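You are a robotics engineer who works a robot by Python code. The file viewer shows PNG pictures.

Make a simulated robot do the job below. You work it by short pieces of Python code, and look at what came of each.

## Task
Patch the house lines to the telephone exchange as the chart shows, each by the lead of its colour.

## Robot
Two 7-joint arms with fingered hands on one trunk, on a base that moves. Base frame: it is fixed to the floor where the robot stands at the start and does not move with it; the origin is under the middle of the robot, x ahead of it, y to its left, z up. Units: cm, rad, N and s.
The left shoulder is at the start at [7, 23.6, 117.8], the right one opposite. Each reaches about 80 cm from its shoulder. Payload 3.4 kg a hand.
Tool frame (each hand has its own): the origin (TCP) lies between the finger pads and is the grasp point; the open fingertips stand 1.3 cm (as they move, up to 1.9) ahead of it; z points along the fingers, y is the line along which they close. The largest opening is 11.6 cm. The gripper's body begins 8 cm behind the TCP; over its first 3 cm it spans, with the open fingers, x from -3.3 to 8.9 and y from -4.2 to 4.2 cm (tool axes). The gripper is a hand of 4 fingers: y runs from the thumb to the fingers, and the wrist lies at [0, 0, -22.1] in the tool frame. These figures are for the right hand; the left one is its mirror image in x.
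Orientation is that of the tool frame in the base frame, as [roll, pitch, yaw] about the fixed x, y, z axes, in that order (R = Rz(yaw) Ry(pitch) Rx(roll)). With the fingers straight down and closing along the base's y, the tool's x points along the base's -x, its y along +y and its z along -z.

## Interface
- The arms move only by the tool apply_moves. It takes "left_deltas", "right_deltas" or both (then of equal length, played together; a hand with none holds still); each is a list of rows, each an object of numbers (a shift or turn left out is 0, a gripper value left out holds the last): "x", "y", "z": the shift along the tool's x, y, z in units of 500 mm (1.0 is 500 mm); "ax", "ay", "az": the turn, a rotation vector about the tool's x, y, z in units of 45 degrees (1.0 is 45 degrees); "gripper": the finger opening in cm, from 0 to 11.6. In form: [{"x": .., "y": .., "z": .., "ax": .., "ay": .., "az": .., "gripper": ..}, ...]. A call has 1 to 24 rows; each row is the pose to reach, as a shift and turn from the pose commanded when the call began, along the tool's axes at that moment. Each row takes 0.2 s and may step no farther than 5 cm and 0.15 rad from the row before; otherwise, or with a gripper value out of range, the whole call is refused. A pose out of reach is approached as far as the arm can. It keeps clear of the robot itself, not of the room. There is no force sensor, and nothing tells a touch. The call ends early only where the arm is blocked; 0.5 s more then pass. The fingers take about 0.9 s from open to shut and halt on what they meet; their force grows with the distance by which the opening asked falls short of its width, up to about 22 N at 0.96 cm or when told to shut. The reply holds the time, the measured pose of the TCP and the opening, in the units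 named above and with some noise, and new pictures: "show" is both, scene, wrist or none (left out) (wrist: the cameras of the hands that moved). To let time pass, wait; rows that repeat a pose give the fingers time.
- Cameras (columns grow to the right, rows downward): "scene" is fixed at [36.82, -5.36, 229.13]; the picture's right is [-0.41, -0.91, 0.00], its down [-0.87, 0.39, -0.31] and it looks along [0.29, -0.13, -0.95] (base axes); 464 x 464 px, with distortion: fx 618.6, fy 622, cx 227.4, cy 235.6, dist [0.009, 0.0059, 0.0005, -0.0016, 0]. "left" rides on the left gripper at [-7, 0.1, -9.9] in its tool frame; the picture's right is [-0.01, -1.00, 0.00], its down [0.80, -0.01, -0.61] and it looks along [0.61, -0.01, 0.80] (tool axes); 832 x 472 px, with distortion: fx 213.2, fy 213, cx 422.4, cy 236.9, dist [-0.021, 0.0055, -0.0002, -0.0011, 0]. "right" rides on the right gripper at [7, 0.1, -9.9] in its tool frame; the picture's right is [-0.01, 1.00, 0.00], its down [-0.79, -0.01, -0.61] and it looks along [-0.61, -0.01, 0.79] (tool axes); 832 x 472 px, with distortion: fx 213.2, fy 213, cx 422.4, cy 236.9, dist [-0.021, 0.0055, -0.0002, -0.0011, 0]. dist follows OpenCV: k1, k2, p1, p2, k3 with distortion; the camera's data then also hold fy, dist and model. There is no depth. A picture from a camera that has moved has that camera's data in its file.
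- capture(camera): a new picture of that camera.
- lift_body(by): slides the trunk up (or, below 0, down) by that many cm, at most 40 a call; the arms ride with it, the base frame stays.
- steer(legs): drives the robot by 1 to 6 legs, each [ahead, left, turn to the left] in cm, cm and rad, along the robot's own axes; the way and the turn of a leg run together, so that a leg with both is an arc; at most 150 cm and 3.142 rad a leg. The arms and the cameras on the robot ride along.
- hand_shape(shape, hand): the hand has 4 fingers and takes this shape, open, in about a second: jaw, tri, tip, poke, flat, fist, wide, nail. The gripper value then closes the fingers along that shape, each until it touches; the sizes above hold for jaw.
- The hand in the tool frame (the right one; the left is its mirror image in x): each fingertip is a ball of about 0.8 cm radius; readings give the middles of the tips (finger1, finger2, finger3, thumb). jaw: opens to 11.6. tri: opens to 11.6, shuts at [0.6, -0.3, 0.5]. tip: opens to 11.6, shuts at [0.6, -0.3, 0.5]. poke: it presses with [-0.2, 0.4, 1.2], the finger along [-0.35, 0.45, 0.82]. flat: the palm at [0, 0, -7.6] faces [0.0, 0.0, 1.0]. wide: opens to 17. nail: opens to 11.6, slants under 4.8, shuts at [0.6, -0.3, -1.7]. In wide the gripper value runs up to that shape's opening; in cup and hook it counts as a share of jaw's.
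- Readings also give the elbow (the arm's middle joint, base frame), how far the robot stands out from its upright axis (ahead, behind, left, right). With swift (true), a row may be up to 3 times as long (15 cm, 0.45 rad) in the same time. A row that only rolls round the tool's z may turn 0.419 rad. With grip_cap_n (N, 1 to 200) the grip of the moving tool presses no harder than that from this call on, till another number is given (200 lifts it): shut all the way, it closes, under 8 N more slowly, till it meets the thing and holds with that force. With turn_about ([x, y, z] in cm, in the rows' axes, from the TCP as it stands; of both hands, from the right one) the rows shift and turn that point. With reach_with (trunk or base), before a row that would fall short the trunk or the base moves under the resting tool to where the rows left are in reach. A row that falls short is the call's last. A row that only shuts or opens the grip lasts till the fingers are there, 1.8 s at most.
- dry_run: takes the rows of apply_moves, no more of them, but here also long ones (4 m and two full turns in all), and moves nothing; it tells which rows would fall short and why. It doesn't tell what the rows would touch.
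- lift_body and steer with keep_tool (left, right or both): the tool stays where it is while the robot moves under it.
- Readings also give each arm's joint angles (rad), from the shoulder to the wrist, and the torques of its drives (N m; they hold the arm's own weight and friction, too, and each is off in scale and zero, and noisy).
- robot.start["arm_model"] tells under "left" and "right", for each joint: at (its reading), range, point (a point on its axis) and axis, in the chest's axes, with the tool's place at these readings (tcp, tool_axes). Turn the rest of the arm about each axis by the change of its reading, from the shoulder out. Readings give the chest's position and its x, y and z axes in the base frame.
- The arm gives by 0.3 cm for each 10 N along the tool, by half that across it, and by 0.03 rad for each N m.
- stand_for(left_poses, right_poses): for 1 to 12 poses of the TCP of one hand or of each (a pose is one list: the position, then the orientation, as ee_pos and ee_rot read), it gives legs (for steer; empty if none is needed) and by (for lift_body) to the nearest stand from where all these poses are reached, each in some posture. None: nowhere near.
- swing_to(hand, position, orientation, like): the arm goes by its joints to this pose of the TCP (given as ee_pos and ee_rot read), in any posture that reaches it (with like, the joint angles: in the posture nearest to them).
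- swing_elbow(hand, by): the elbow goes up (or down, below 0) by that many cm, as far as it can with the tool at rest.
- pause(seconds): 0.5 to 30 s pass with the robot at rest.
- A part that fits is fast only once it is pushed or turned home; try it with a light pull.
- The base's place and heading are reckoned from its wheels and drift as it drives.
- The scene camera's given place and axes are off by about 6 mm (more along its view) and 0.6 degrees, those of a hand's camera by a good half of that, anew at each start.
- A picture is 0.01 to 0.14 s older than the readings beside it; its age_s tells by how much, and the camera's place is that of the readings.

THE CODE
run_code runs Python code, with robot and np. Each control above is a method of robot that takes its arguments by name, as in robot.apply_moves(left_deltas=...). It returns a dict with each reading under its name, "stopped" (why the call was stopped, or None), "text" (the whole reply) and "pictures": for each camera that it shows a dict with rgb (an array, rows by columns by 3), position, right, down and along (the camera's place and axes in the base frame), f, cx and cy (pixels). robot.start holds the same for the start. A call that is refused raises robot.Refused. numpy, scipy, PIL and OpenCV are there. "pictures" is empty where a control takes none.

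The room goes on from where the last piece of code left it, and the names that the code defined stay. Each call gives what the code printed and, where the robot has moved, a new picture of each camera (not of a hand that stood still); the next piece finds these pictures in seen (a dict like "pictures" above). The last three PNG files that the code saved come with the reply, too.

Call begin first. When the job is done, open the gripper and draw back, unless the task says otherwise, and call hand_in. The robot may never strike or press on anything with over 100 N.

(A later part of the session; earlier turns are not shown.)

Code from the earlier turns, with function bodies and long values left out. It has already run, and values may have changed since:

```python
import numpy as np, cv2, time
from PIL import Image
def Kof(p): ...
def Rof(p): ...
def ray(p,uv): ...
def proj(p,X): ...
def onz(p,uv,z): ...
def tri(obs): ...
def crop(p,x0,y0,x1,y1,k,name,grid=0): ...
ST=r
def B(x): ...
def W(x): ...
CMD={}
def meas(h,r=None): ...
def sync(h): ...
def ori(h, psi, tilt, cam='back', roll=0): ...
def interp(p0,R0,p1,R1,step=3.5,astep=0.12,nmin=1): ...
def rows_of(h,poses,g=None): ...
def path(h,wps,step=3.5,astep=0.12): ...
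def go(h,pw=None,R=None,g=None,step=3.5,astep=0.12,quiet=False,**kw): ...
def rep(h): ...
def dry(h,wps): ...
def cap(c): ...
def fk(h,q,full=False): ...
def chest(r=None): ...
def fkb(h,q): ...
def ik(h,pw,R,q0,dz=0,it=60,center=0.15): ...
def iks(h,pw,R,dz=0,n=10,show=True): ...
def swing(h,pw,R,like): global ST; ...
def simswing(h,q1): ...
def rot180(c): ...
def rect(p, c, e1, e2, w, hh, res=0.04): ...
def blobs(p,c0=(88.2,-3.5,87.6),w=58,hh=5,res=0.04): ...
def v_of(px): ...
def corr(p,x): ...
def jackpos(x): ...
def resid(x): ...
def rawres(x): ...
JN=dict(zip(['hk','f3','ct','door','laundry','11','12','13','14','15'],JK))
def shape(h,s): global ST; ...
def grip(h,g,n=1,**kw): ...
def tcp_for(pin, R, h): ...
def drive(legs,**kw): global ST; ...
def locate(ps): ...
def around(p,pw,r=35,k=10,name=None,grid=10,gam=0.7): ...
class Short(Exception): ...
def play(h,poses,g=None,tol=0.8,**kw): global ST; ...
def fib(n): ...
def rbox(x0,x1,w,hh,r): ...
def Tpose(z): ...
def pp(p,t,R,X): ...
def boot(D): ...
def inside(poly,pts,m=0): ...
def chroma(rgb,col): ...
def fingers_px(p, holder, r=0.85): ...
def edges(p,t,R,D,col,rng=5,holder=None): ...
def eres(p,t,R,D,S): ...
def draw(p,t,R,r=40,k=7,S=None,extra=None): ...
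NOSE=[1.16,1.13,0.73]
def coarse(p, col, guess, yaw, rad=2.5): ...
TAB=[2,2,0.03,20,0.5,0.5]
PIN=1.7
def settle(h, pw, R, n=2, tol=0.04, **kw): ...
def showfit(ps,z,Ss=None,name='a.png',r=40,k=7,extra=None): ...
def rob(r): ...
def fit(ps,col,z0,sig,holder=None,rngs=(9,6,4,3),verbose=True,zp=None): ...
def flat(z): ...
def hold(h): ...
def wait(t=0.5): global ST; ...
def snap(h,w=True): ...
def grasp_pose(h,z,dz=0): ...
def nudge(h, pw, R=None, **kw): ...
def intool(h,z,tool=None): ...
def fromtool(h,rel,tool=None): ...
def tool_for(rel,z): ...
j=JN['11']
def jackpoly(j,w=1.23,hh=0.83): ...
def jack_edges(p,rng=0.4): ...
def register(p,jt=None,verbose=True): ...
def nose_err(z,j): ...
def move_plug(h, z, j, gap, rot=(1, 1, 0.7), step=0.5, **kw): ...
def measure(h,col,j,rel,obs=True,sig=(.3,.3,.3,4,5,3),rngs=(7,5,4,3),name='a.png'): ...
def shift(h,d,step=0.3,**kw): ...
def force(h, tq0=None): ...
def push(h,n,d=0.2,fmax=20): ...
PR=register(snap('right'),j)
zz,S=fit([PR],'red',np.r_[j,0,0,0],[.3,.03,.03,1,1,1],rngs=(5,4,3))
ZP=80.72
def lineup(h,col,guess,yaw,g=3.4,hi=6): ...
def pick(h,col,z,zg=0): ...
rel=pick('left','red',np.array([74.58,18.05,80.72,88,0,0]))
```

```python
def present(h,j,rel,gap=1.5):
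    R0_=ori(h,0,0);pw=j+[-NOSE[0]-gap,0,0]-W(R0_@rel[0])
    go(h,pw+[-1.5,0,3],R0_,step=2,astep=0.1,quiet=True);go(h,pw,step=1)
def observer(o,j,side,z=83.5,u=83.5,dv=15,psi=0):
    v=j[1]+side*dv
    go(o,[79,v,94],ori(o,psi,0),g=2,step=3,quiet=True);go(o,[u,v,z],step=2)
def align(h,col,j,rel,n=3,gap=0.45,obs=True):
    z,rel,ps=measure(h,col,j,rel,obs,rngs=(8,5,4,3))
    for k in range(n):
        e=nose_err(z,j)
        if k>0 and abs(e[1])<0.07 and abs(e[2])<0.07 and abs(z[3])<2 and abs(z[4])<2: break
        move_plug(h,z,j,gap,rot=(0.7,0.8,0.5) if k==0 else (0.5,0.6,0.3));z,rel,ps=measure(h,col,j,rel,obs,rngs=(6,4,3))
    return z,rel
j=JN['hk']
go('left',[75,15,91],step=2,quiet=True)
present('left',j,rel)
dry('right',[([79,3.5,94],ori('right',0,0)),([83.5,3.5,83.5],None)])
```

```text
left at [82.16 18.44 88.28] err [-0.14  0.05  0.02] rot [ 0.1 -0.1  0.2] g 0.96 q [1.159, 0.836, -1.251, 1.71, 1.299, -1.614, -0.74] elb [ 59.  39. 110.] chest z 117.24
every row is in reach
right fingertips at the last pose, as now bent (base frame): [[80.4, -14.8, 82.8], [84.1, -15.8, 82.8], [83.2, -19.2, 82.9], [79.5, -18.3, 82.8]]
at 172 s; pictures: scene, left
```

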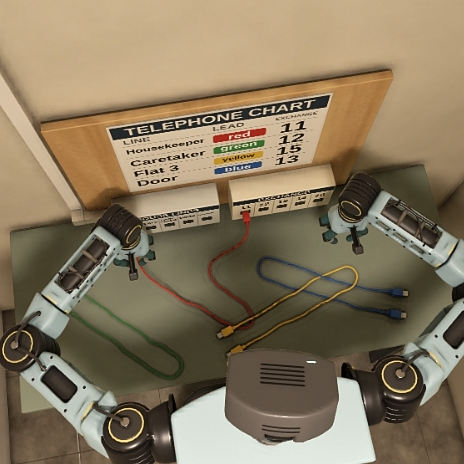

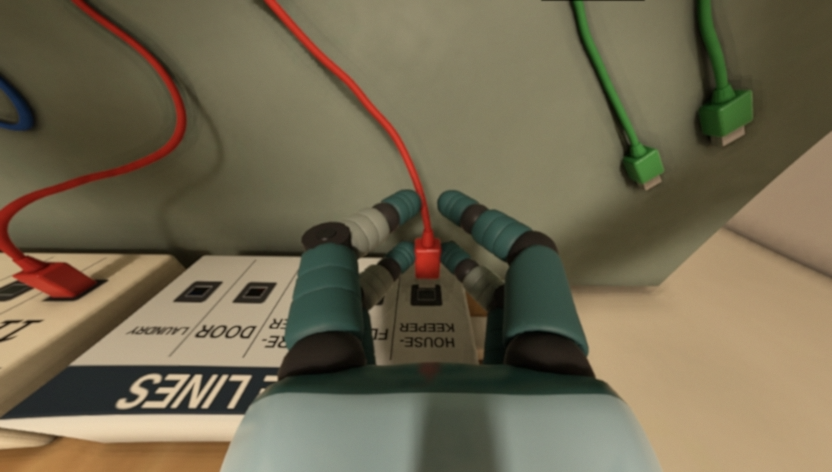

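```python
observer('right',j,-1,z=84,dv=14.5)
z,rel=align('left','red',j,rel)
```

```text
right at [83.63  4.03 83.82] err [ 0.13  0.08 -0.18] rot [-0.2  0.5 -0.1] g 1.94 q [1.225, -0.134, -1.412, 0.908, 1.178, -1.52, -0.545] elb [ 66. -20. 109.] chest z 117.57
reg left [-0.02 -0.06 -0.15] [ 0.15 -0.    0.09] 0.22 n 27 jacks [0, 1, 4] med 0.11
reg right [-0.11  0.01  0.04] [-0.08 -0.14  0.01] 0.69 n 69 jacks [0, 1, 3, 4, 5, 6, 7] med 0.09
fit [85.91 18.62 87.59  2.04  2.81 -0.29] sd [0.01 0.02 0.01 0.62 0.39 0.76] n [32, 47] med px 0.15
NOSE-JACK [-1.64  0.21  0.2 ] in tool [3.73 0.06 0.68] tcp [82.17 18.66 88.27] cmd [82.3  18.39 88.26] tq [10.03, 1.78, 6.74, 1.71, -0.07, -0.04, -0.08]
reg left [-0.03 -0.02 -0.08] [ 0.07 -0.01  0.04] 0.35 n 15 jacks [0, 4] med 0.10
reg right [-0.1   0.01  0.04] [-0.06 -0.13  0.04] 0.84 n 64 jacks [0, 1, 2, 3, 4, 5, 6, 7] med 0.06
fit [87.12 18.29 87.46  0.64  1.18  0.44] sd [0.01 0.02 0.01 0.68 0.44 0.89] n [32, 33] med px 0.10
NOSE-JACK [-0.43 -0.15  0.04] in tool [ 3.68 -0.01  0.52] tcp [83.46 18.36 88.12] cmd [83.51 18.3  88.25] tq [11.14, 1.49, 6.11, 1.51, -0.06, -0.06, -0.06]
reg left [-0.03 -0.05 -0.08] [ 0.07 -0.03  0.07] 0.25 n 16 jacks [0, 4] med 0.10
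reg right [-0.1   0.02  0.03] [-0.06 -0.13  0.03] 0.84 n 64 jacks [0, 1, 3, 4, 5, 6, 7] med 0.06
fit [87.12 18.36 87.54  0.48  0.94  1.13] sd [0.01 0.02 0.01 0.67 0.41 0.87] n [32, 35] med px 0.09
NOSE-JACK [-0.43 -0.08  0.11] in tool [ 3.71 -0.02  0.55] tcp [83.44 18.46 88.26] cmd [83.5  18.47 88.28] tq [11.39, 1.28, 6.43, 1.2, -0.13, -0.07, -0.05]
reg left [-0.01 -0.02 -0.07] [ 0.05 -0.03  0.03] 0.35 n 17 jacks [0, 4] med 0.09
reg right [-0.11  0.01  0.04] [-0.07 -0.13  0.04] 0.84 n 62 jacks [0, 1, 3, 4, 5, 6, 7] med 0.06
fit [87.12 18.45 87.41 -0.35  0.5   0.2 ] sd [0.01 0.02 0.01 0.71 0.45 0.87] n [32, 35] med px 0.13
NOSE-JACK [-0.42 -0.01 -0.03] in tool [3.77 0.04 0.57] tcp [83.39 18.61 88.19] cmd [83.48 18.57 88.22] tq [11.02, 1.43, 6.29, 1.76, -0.09, -0.08, -0.03]
at 183 s; pictures: scene, right, left, a.png
```

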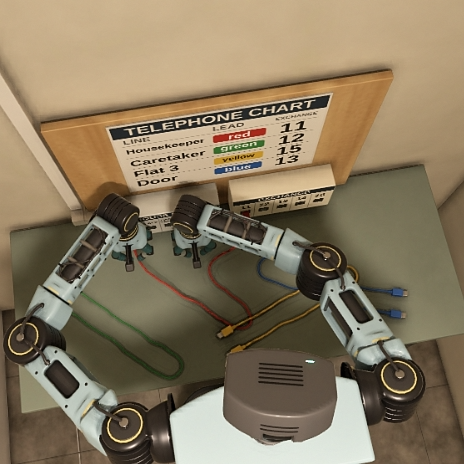

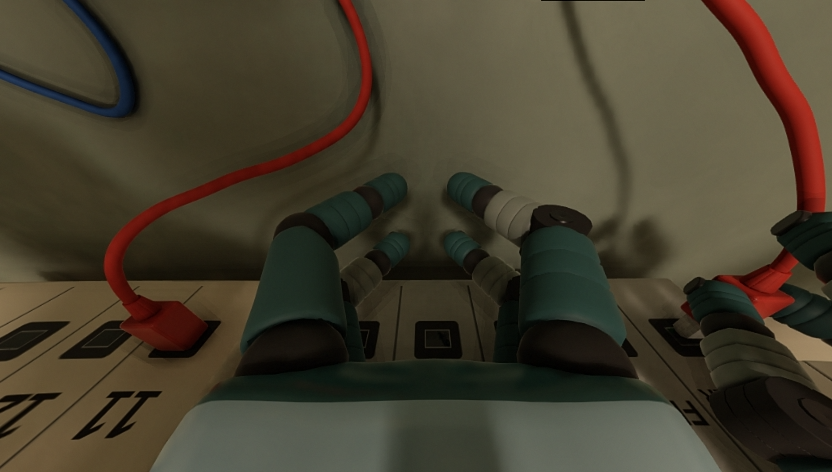

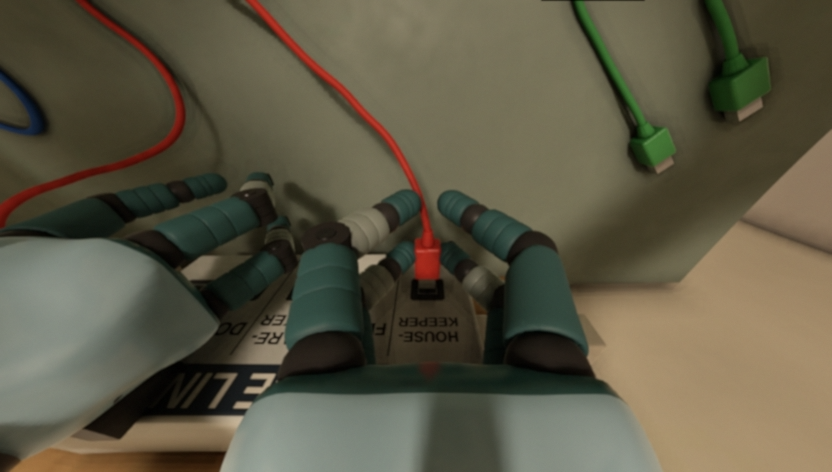

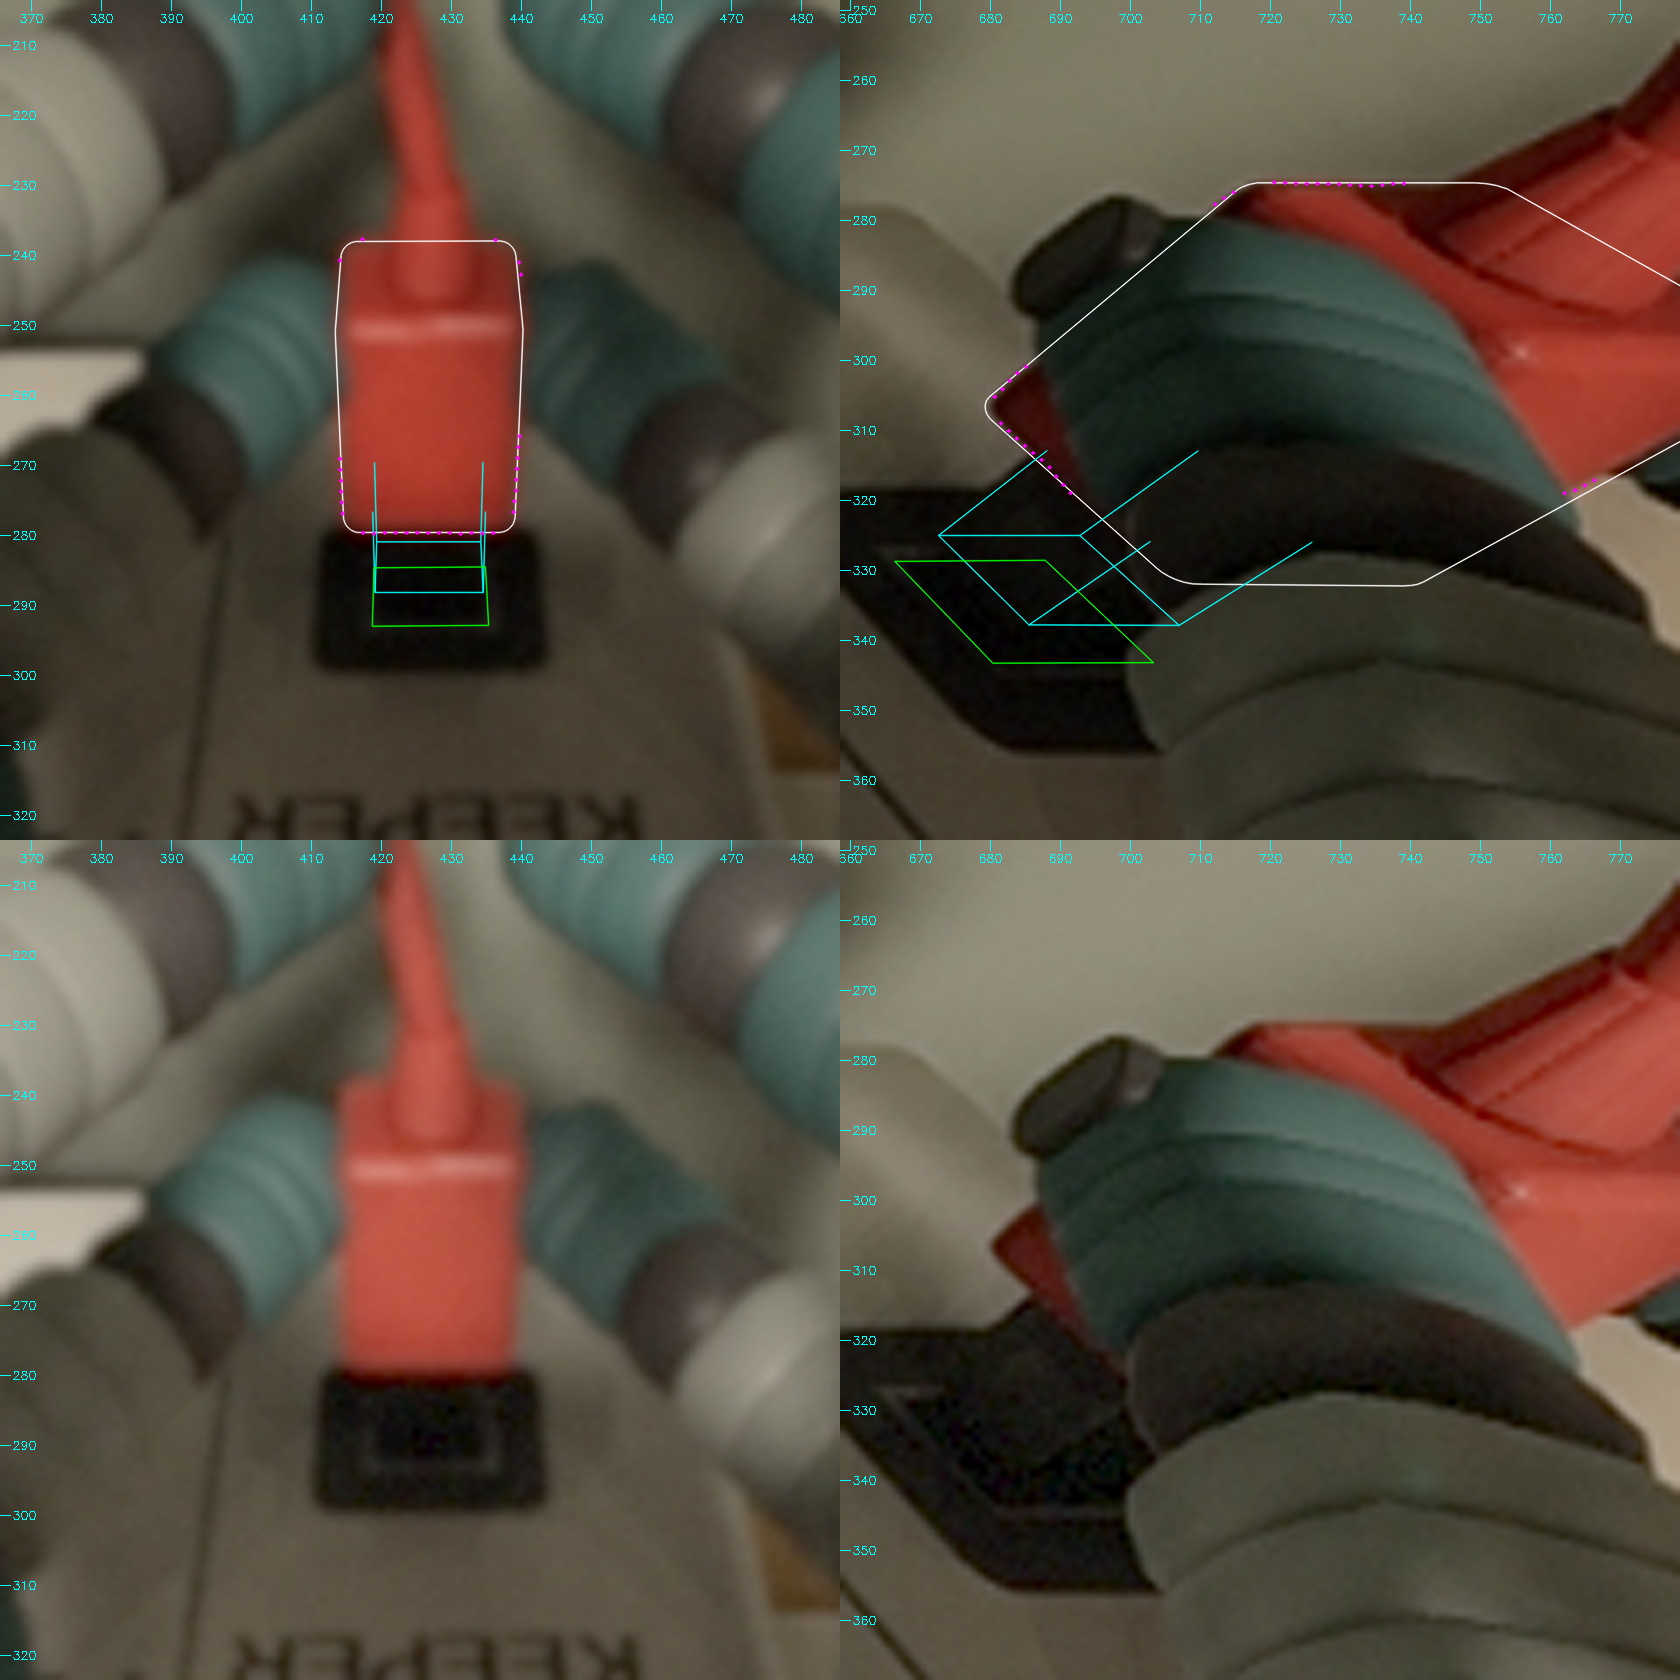

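```python
def insert(h,z,j,fmax=15.5):
    g0=nose_err(z,j)[0];u0=W(meas(h)[0])[0];F0=force(h);print('F0',F0.round(1))
    for k in range(16):
        shift(h,[0.2,0,0],tol=1.5);F=force(h)-F0;p=W(meas(h)[0]);d=g0+p[0]-u0
        print('depth %.2f'%d,'at',p.round(2),'lag %.2f'%(W(CMD[h][0])[0]-p[0]),'F',F.round(1))
        if d<0.35 and F[0]>9: print('JAM');return False
        if F[0]>fmax or W(CMD[h][0])[0]-p[0]>0.9: break
    return d>1.0
def pulltest(h,fp=-2.5):
    for k in range(7):
        shift(h,[-0.2,0,0],tol=1.5);F=force(h);print('pull at',W(meas(h)[0]).round(2),'F',F.round(1))
        if F[0]<fp: break
ok=insert('left',z,j);print(ok)
if ok: pulltest('left')
z,rel,ps=measure('left','red',j,rel,rngs=(4,3))
```

```text
F0 [0.  0.5]
depth -0.17 at [83.65 18.54 88.19] lag 0.03 F [0.2 0.3]
depth 0.14 at [83.96 18.59 88.27] lag -0.07 F [0.2 0.2]
depth 0.16 at [83.98 18.62 88.09] lag 0.10 F [ 1.2 -0.2]
depth 0.31 at [84.13 18.56 88.3 ] lag 0.15 F [ 2.8 -0.9]
depth 0.40 at [84.21 18.54 88.25] lag 0.27 F [ 3.9 -0.1]
depth 0.65 at [84.46 18.51 88.32] lag 0.22 F [4.6 0.1]
depth 0.79 at [84.61 18.59 88.22] lag 0.28 F [7.1 0.1]
depth 0.84 at [84.66 18.63 88.27] lag 0.43 F [9.6 0.1]
depth 1.17 at [84.98 18.48 88.01] lag 0.30 F [8.7 0. ]
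depth 1.32 at [85.14 18.57 88.34] lag 0.35 F [9.7 0.1]
depth 1.36 at [85.18 18.58 88.35] lag 0.51 F [14.6  0.8]
depth 1.45 at [85.27 18.61 88.25] lag 0.61 F [19.   1.3]
True
pull at [85.26 18.59 88.24] F [16.7  0.7]
pull at [85.23 18.58 88.24] F [12.9  0.2]
pull at [85.16 18.56 88.24] F [7.4 1.5]
pull at [85.12 18.55 88.25] F [2.2 1.2]
pull at [85.03 18.57 88.27] F [-3.7  1.1]
reg left [-0.01  0.01 -0.03] [0.02 0.03 0.14] 0.24 n 19 jacks [1, 2, 3, 4] med 0.06
reg right [-0.06 -0.04 -0.03] [ 0.03 -0.1   0.22] 0.58 n 53 jacks [0, 1, 3, 4, 5, 6, 7] med 0.07
fit [88.73 18.51 87.45  0.27 -1.04  0.33] sd [0.01 0.02 0.02 0.69 0.65 0.94] n [33, 27] med px 0.13
NOSE-JACK [ 1.19  0.06 -0.03] in tool [ 3.74 -0.05  0.62] tcp [85.03 18.58 88.27] cmd [84.88 18.57 88.22] tq [10.58, 1.91, 5.26, 2.15, 0.49, -0.87, -0.09]
at 193 s; pictures: scene, left, a.png
```

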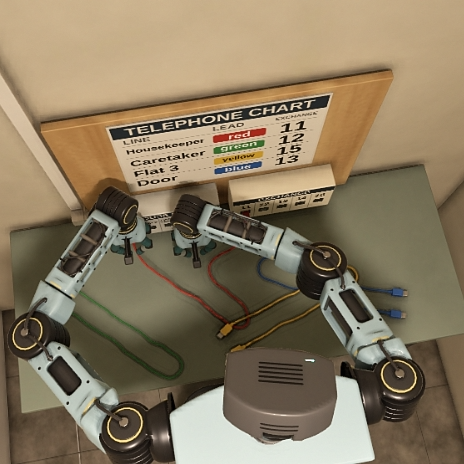

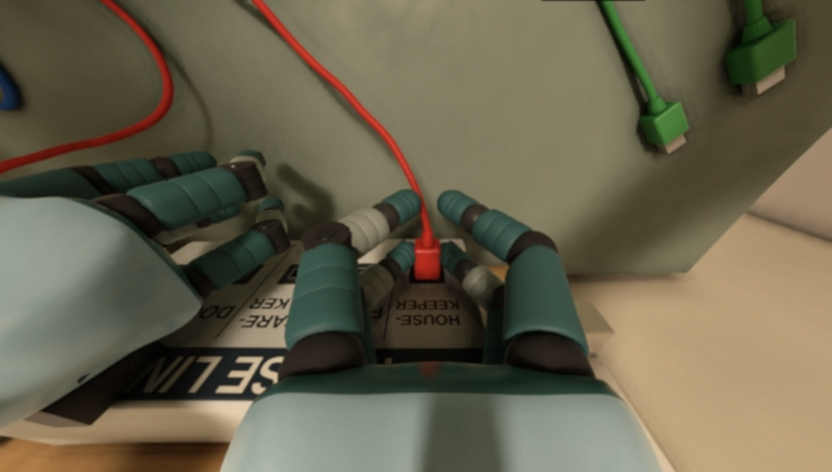

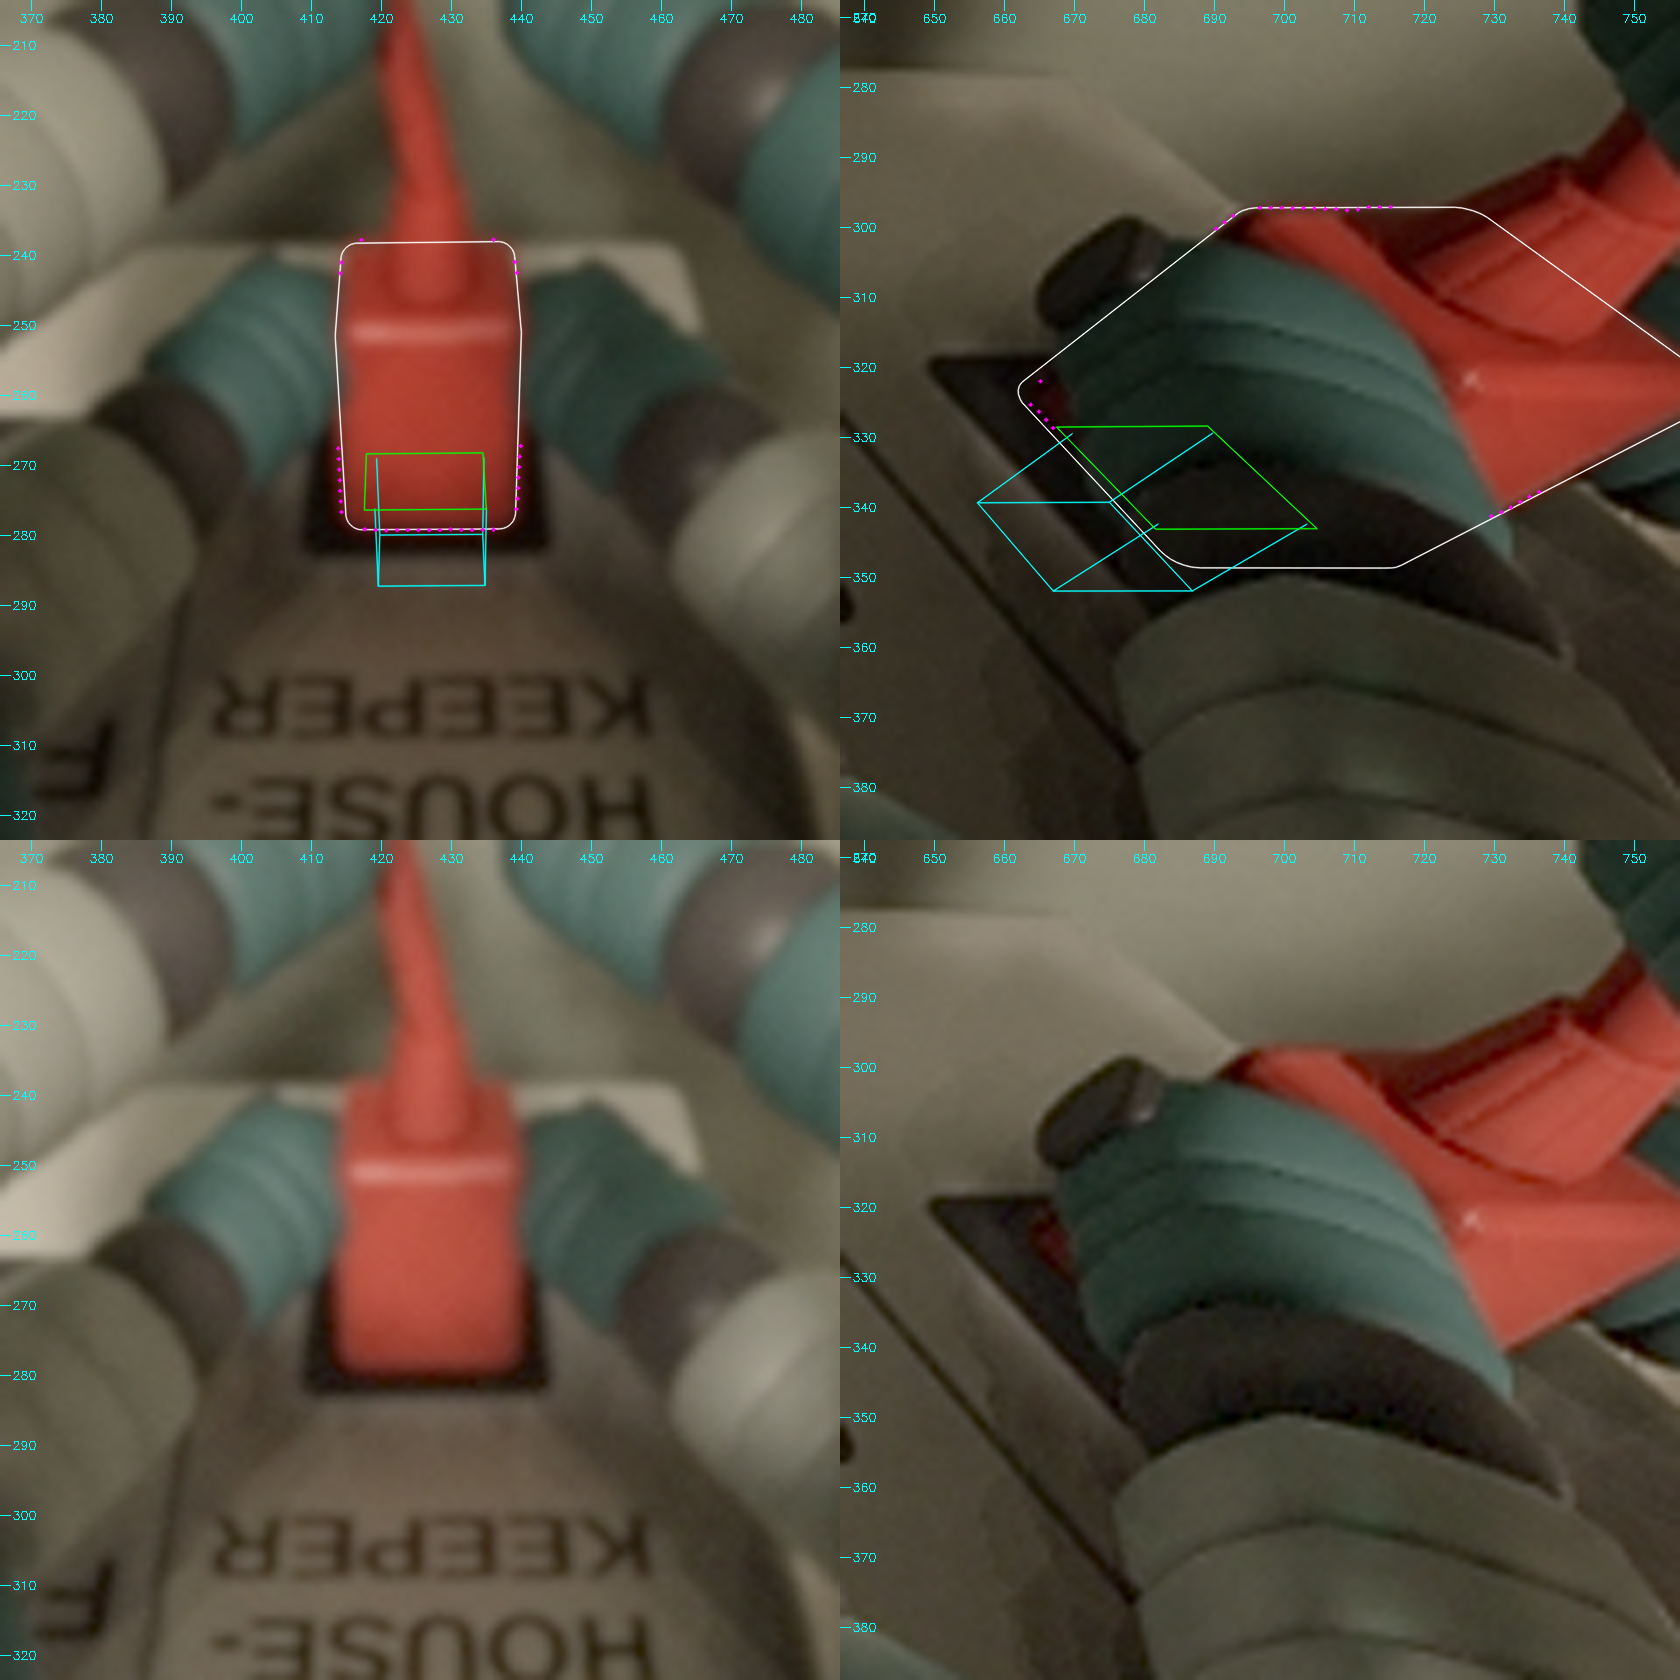

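```python
def letgo(h,g=3.0):
    shift(h,[0.4,0,0],0.2,tol=1.5);shift(h,[-0.2,0,0]);print(force(h))
    grip(h,g,2);wait(0.6);print(ST[h+'_fingertips'])
    return np.abs(np.array(ST[h+'_fingertips'])[:,1]).min()
m=letgo('left')
if m<1.9: grip('left',3.8,2);wait(0.6);print(ST['left_fingertips'])
P=snap('left');around(P,j-[1,0,0],70,6,'a.png');
```

```text
[-1.814  0.265]
grip 3.0 -> 2.91 [[-1.92, 2.31, 0.5], [1.94, 1.44, 0.16], [1.93, -1.38, 0.16], [-1.85, -2.29, 0.6]]
[[-1.92, 2.31, 0.5], [1.82, 1.59, 0.28], [1.9, -1.65, 0.36], [-1.85, -2.29, 0.6]]
grip 3.8 -> 3.8 [[-1.89, 2.75, 0.5], [1.96, 2.59, 0.37], [1.94, -2.65, 0.4], [-1.9, -2.71, 0.48]]
[[-1.89, 2.75, 0.5], [1.87, 2.63, 0.37], [1.94, -2.65, 0.4], [-1.9, -2.71, 0.48]]
at 198 s; pictures: scene, left, a.png
```

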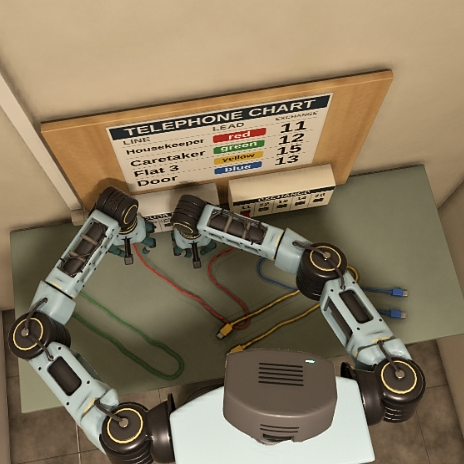

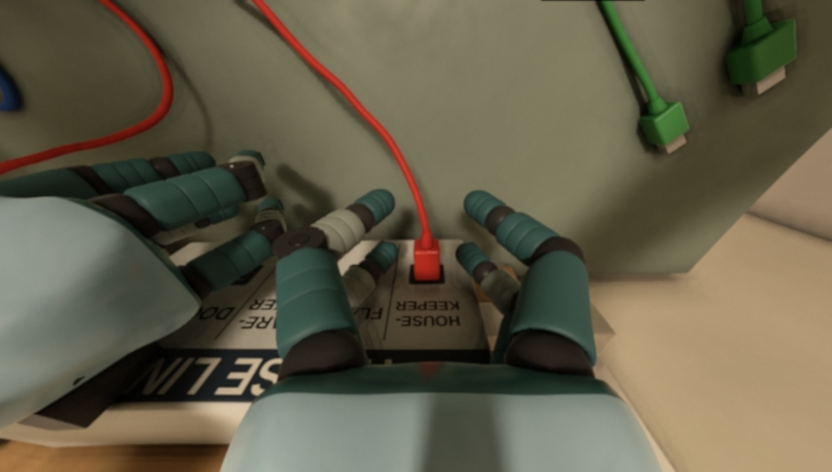

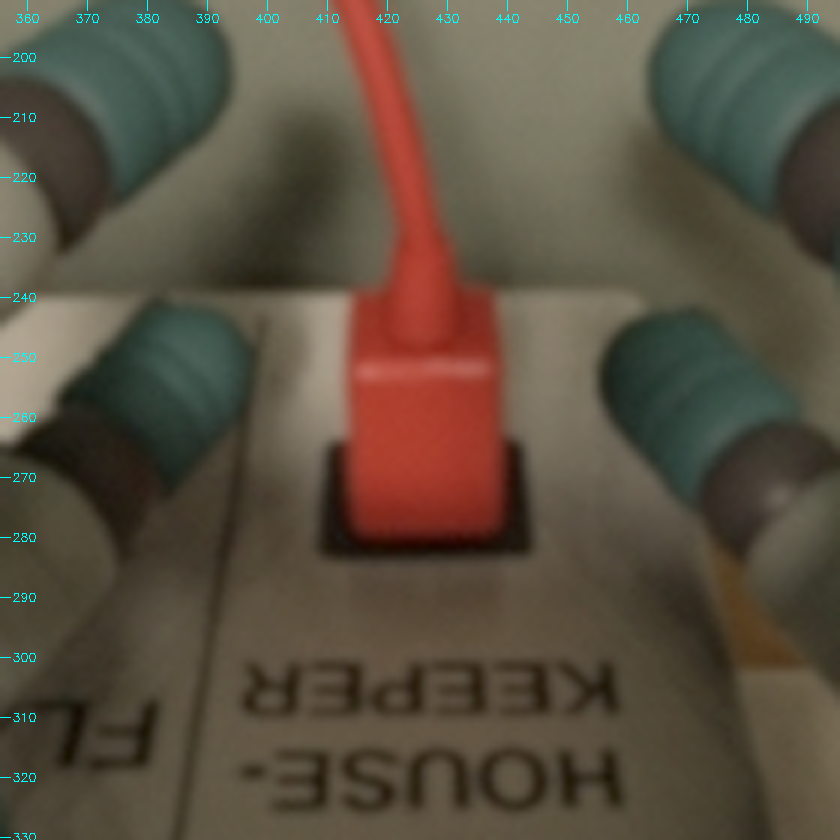

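```python
def away(h): shift(h,[-0.3,0,1.5],0.6);shift(h,[-2.5,0,5],1.5)
def check(o,col,j,name='c.png'):
    P=register(snap(o),j);zz,S=fit([P],col,np.r_[j,0,0,0],[.3,.03,.03,1,1,1],rngs=(5,4,3));print('seat',(zz[:3]-j).round(2));showfit([P],zz,S,name,r=75,k=5)
away('left');check('right','red',j)
go('right',[81,3,95],step=2,quiet=True);go('left',[72,28,97],ori('left',30,0),g=6,quiet=True)
go('right',[70,-4,95],ori('right',20,0),g=9)
P=snap('right');im,xs,ys=rect(P,[66,-2,80.4],[0,-1,0],[-1,0,0],40,30,0.03);Image.fromarray(((im/255.)**0.75*255).astype(np.uint8)).save('a.png')
```

```text
reg right [-0.11  0.08 -0.05] [ 0.02 -0.2   0.07] 0.68 n 61 jacks [0, 1, 3, 4, 5, 6, 7] med 0.05
fit [88.72 18.53 87.44 -0.1  -1.49 -1.42] sd [0.02 0.02 0.01 0.72 0.29 0.33] n [114] med px 0.15
seat [ 0.02  0.08 -0.  ]
right at [69.79 -3.97 94.73] err [-0.21  0.03 -0.27] rot [-0.2 -0.3 -0.1] g 8.99 q [1.342, 0.358, -1.374, 1.951, 1.407, -1.759, -0.363] elb [ 66. -34. 112.] chest z 117.34
at 206 s; pictures: scene, right, left, c.png, a.png
```

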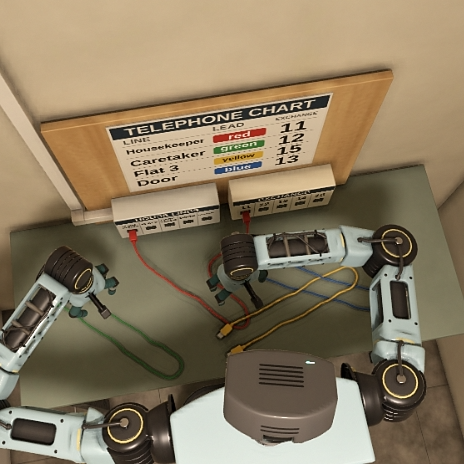

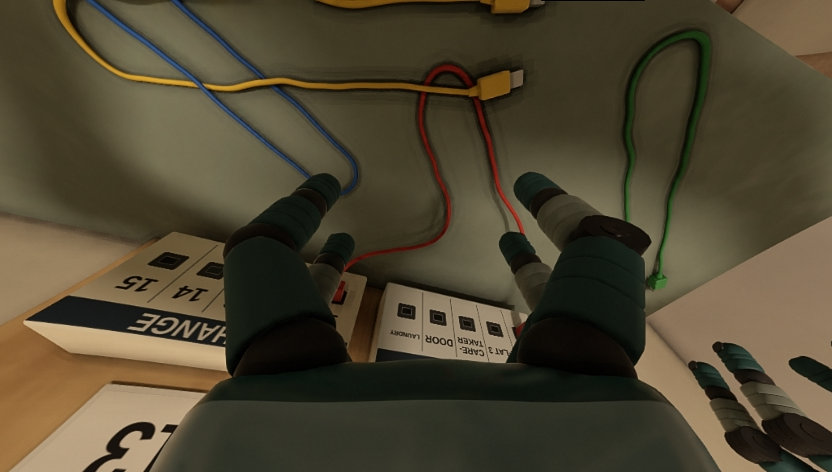

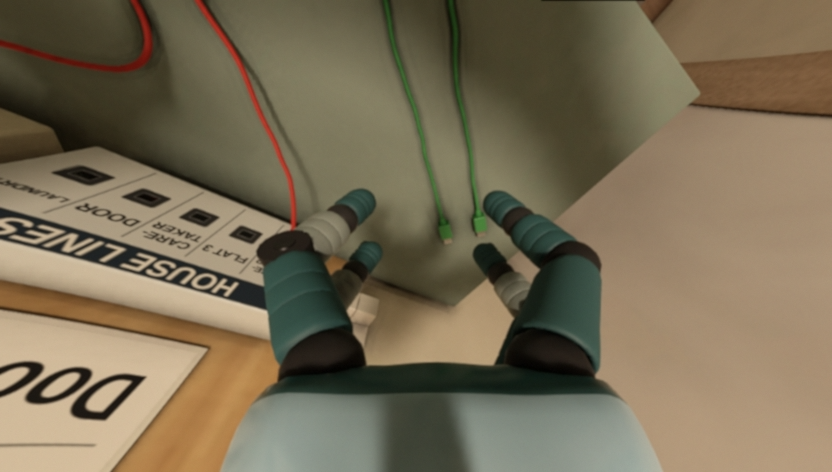

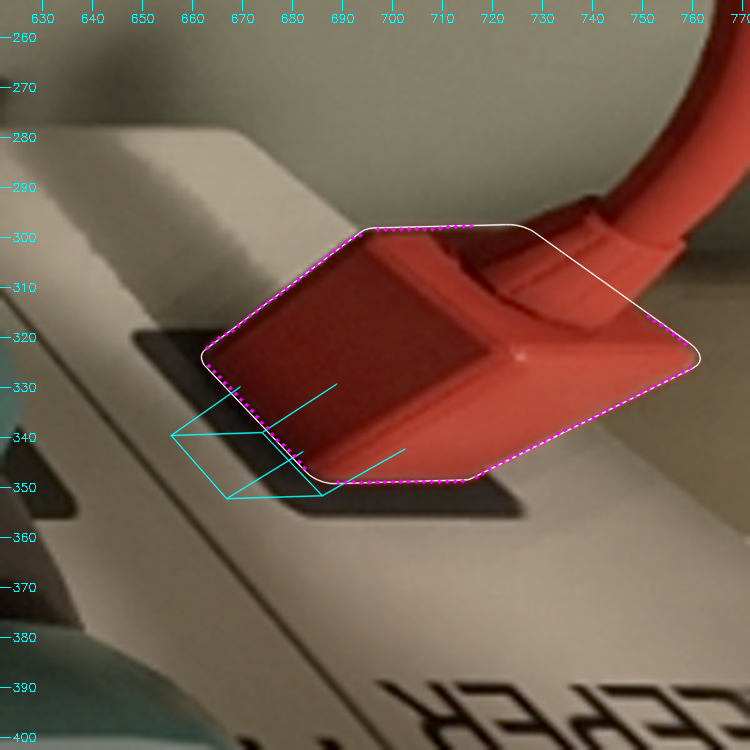

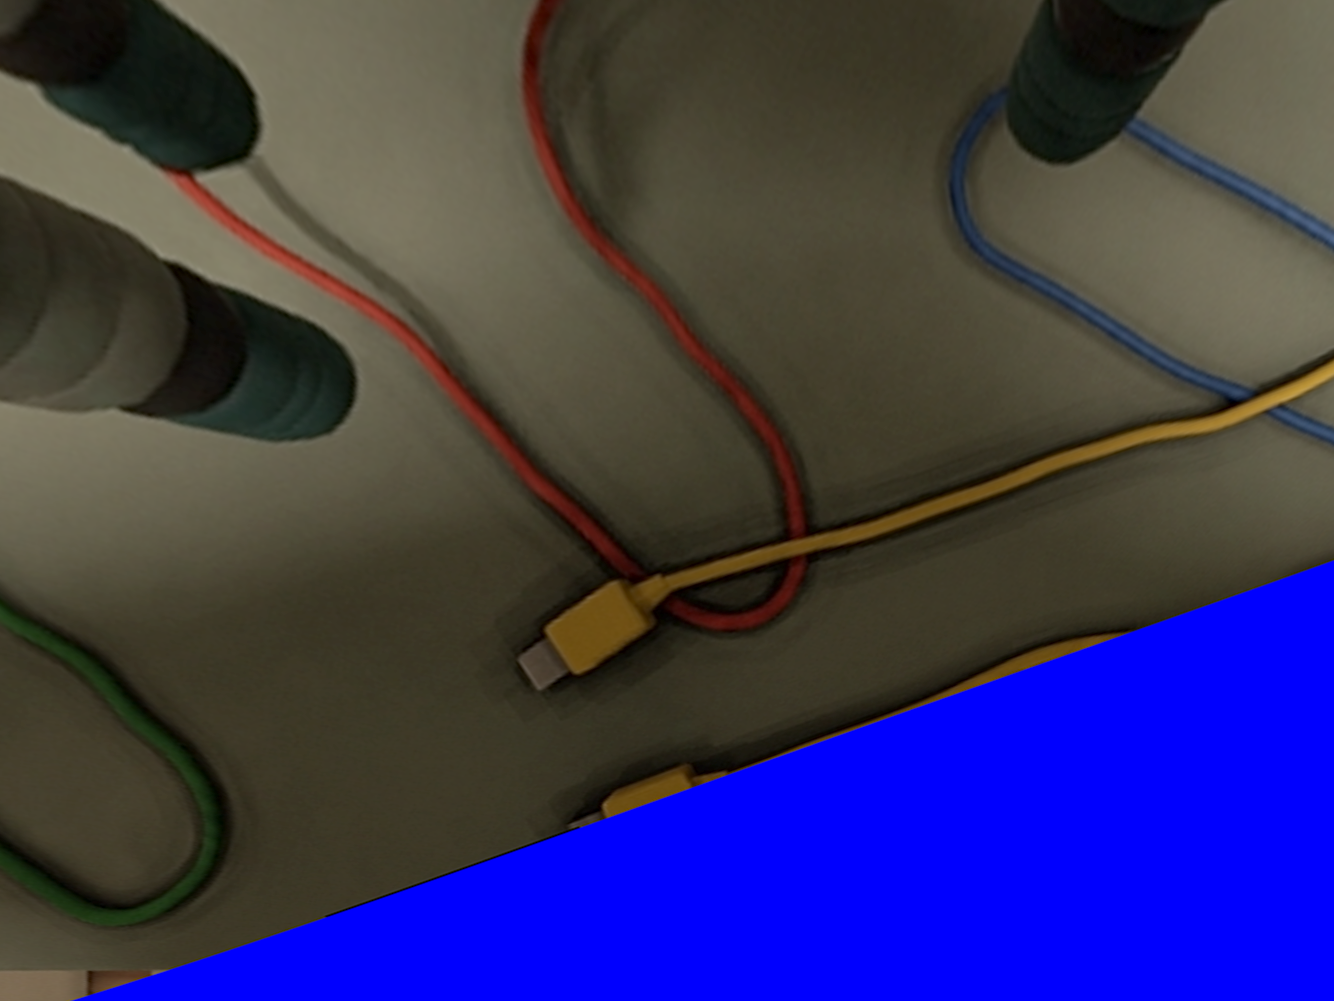

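```python
go('right',[64,-3,90],ori('right',80,0),step=2,quiet=True)
z=lineup('right','yellow',[62.2,0.1],121,hi=6)
```

```text
right at [63.4  -1.77 87.24] err [ 0.02  0.1  -0.19] rot [-0.3  0.3  0. ] g 5.42 q [1.316, 0.293, -1.639, 2.047, 1.293, -1.562, -1.922] elb [ 66. -32. 111.] chest z 117.67
coarse [ 61.84   0.67  80.72 121.     0.     0.  ]
fit [ 61.64   0.81  80.73 123.58  -0.08   0.06] sd [0.02 0.02 0.03 0.67 0.5  0.48] n [49] med px 0.18
fit [ 61.64   0.81  80.73 123.53  -0.09   0.06] sd [0.02 0.02 0.03 0.68 0.5  0.48] n [49] med px 0.20
right at [63.39 -2.11 83.52] err [-0.24  0.07 -0.11] rot [-0.3  0.4  0.1] g 3.1 q [1.265, 0.3, -1.71, 2.005, 1.215, -1.494, -1.99] elb [ 66. -32. 109.] chest z 117.67
fit [ 61.63   0.92  80.72 123.86  -0.02   0.02] sd [0.02 0.02 0.03 0.44 0.49 0.46] n [57] med px 0.10
at 212 s; pictures: scene, right, a.png
```

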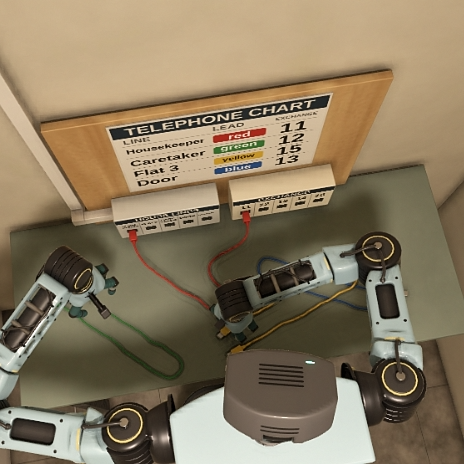

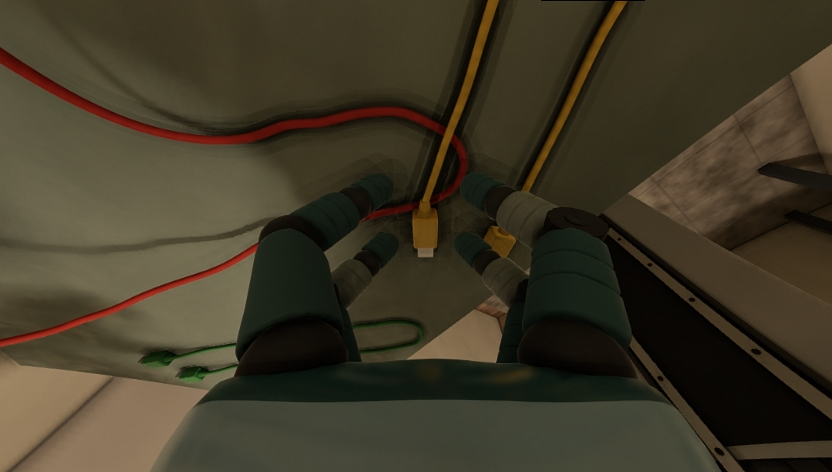

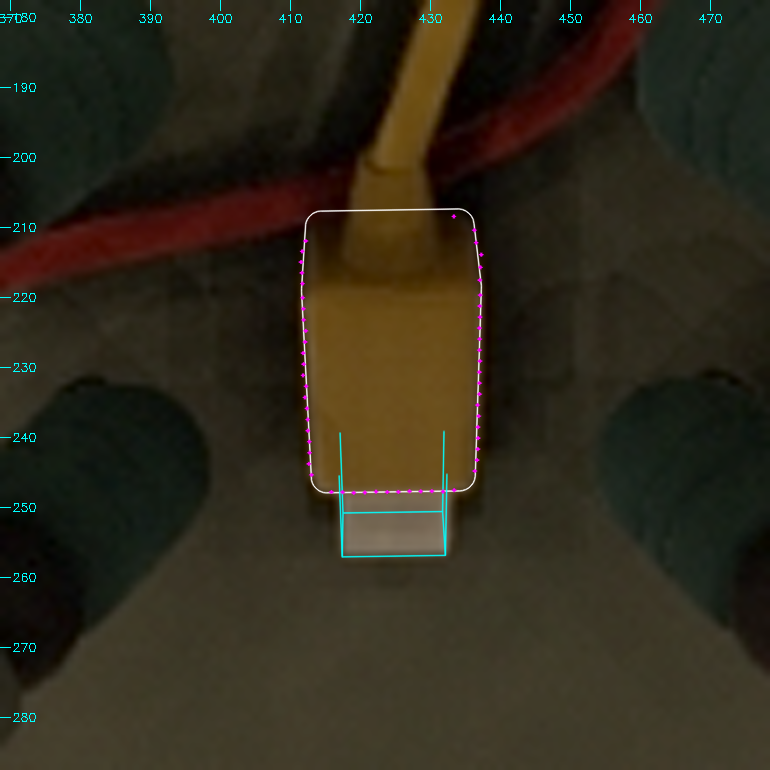

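```python
t,R=Tpose(flat(z));Rt=ori('right',z[3],-12);pin=t+R@[-1.25,0,0];pin[2]=81.03
pw=tcp_for(pin,Rt,'right')
go('right',pw+[0,0,1.5],Rt,step=1);go('right',pw+[0,0,0.4],step=0.6,quiet=True);nudge('right',pw,Rt);print(ST['right_joint torques'])
grip('right',2.2);grip('right',1.1,3)
shift('right',[0,0,1.0],0.5)
d=np.array([np.cos(np.radians(112)),np.sin(np.radians(112)),0])
shift('right',5.5*d,1.0);shift('right',[0,0,-1.0],0.4);rep('right');print(ST['right_joint torques'])
grip('right',3.6,2);wait(1.0);print(ST['right_fingertips'])
shift('right',[0,0,3],1)
z=z.copy();z[:2]+=5.5*d[:2]
pw,Rt=grasp_pose('right',z,2.2);go('right',pw,Rt)
P=snap('right');z,S=fit([P],'yellow',flat(z),TAB,hold('right'),rngs=(8,5,4,3));showfit([P],z,S,'a.png',r=55,k=7)
```

```text
right at [63.17 -1.51 83.3 ] err [-0.13  0.08 -0.07] rot [ 0.1 -0.1 -0. ] g 3.39 q [1.297, 0.117, -1.784, 1.934, 1.164, -1.648, -1.866] elb [ 67. -27. 110.] chest z 117.67
nudged, off by [-0.02 -0.12 -0.04]
[10.35, -0.97, 5.53, 1.19, -0.12, -0.1, -0.19]
grip 2.2 -> 1.99 [[1.82, 1.91, 0.54], [-1.92, 1.88, 0.55], [-1.9, -1.93, 0.53], [1.81, -1.93, 0.53]]
grip 1.1 -> 1.03 [[1.93, 1.35, 0.56], [-1.92, 1.51, 0.49], [-1.93, -1.52, 0.54], [1.88, -1.38, 0.5]]
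right at [61.23  3.4  81.85] err [-0.09  0.07 -0.12] rot [-0.   0.1  0. ] g 1.04 q [1.243, -0.07, -1.796, 1.77, 1.152, -1.649, -1.833] elb [ 66. -22. 109.] chest z 117.64
[8.65, -1.55, 4.94, 1.77, 0.0, 0.31, -0.17]
grip 3.6 -> 3.48 [[1.94, 2.58, 0.52], [-1.93, 2.55, 0.43], [-1.96, -2.46, 0.35], [1.92, -2.58, 0.51]]
[[1.94, 2.58, 0.52], [-1.93, 2.55, 0.43], [-1.95, -2.52, 0.46], [1.92, -2.58, 0.51]]
right at [61.51  3.08 83.6 ] err [-0.07  0.04 -0.03] rot [-0.2  0.   0.2] g 3.46 q [1.227, 0.108, -1.696, 1.894, 1.192, -1.532, -1.922] elb [ 66. -27. 108.] chest z 117.63
fit [ 59.74   5.96  80.72 115.95  -0.05  -0.21] sd [0.02 0.02 0.03 0.46 0.5  0.42] n [60] med px 0.18
at 225 s; pictures: scene, right, a.png
```

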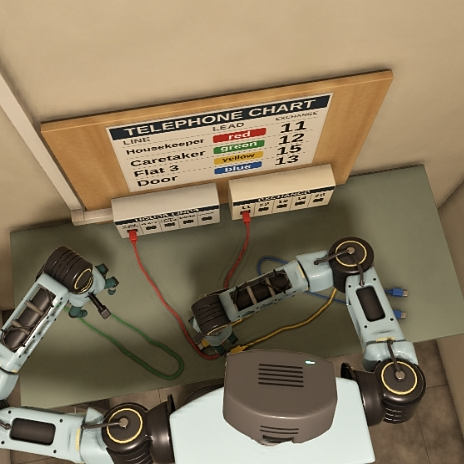

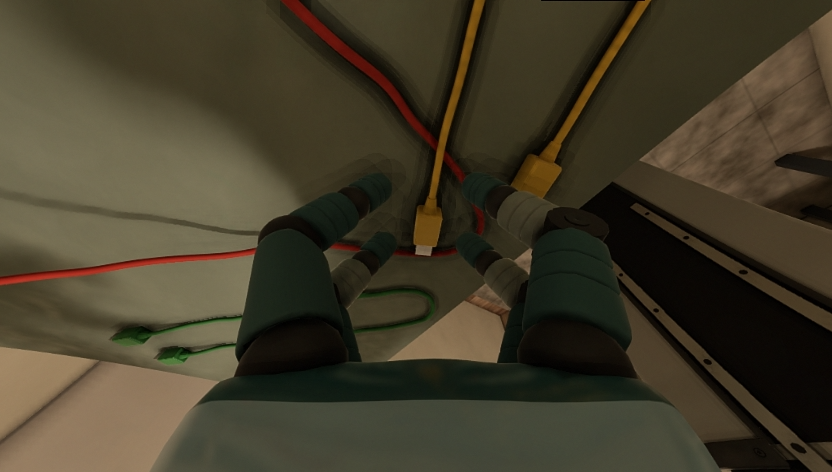

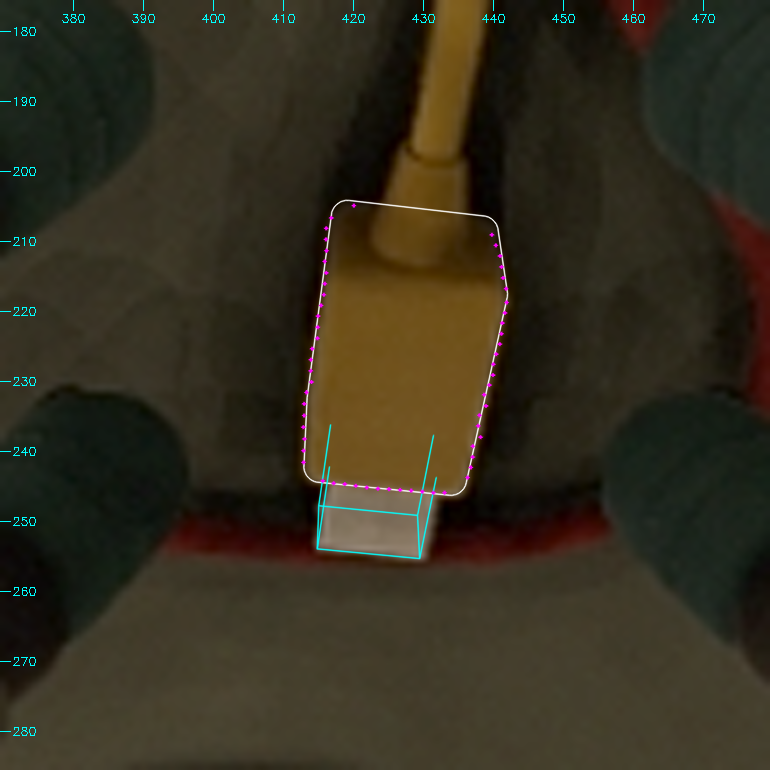

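```python
def topview(P,c,w=30,hh=24,res=0.03,marks=[],name='a.png'):
    im,xs,ys=rect(P,[c[0],c[1],80.3],[0,-1,0],[-1,0,0],w,hh,res);im=((im/255.)**0.7*255).astype(np.uint8)
    f=lambda X:(int((c[1]-X[1]+w/2)/res),int((c[0]-X[0]+hh/2)/res))
    for v in range(int(c[1]-w/2)//5*5,int(c[1]+w/2)+1,5): cv2.putText(im,str(v),(f([0,v])[0]-8,16),0,0.5,(0,255,255),1);cv2.line(im,(f([0,v])[0],20),(f([0,v])[0],30),(0,255,255))
    for u in range(int(c[0]-hh/2)//5*5,int(c[0]+hh/2)+1,5): cv2.putText(im,str(u),(14,f([u,0])[1]+5),0,0.5,(0,255,255),1);cv2.line(im,(0,f([u,0])[1]),(10,f([u,0])[1]),(0,255,255))
    for m in marks: cv2.circle(im,f(m),int(0.8/res),(255,255,255),1)
    Image.fromarray(im).save(name)
def tipmarks(z,g=3.2):
    t,R=Tpose(flat(z));return [t+R@[x,y,0] for x in(-PIN,-PIN-3.8) for y in(-g/2-0.8,g/2+0.8,-1.4,1.4)]
go('right',[59,6,91],ori('right',116,0),g=11);wait(3)
P=snap('right');z,S=fit([P],'yellow',flat(z),TAB,hold('right'),rngs=(5,4,3));topview(P,[64,3],marks=tipmarks(z))
```

```text
right at [59.06  6.   90.86] err [ 0.06  0.   -0.14] rot [-0.2 -0.  -0.1] g 11.05 q [1.292, -0.023, -1.548, 1.915, 1.314, -1.693, -1.679] elb [ 67. -24. 110.] chest z 117.63
fit [ 59.7    5.8   80.74 116.08  -0.1   -0.01] sd [0.02 0.02 0.03 0.83 0.5  0.5 ] n [46] med px 0.31
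at 230 s; pictures: scene, right, a.png
```

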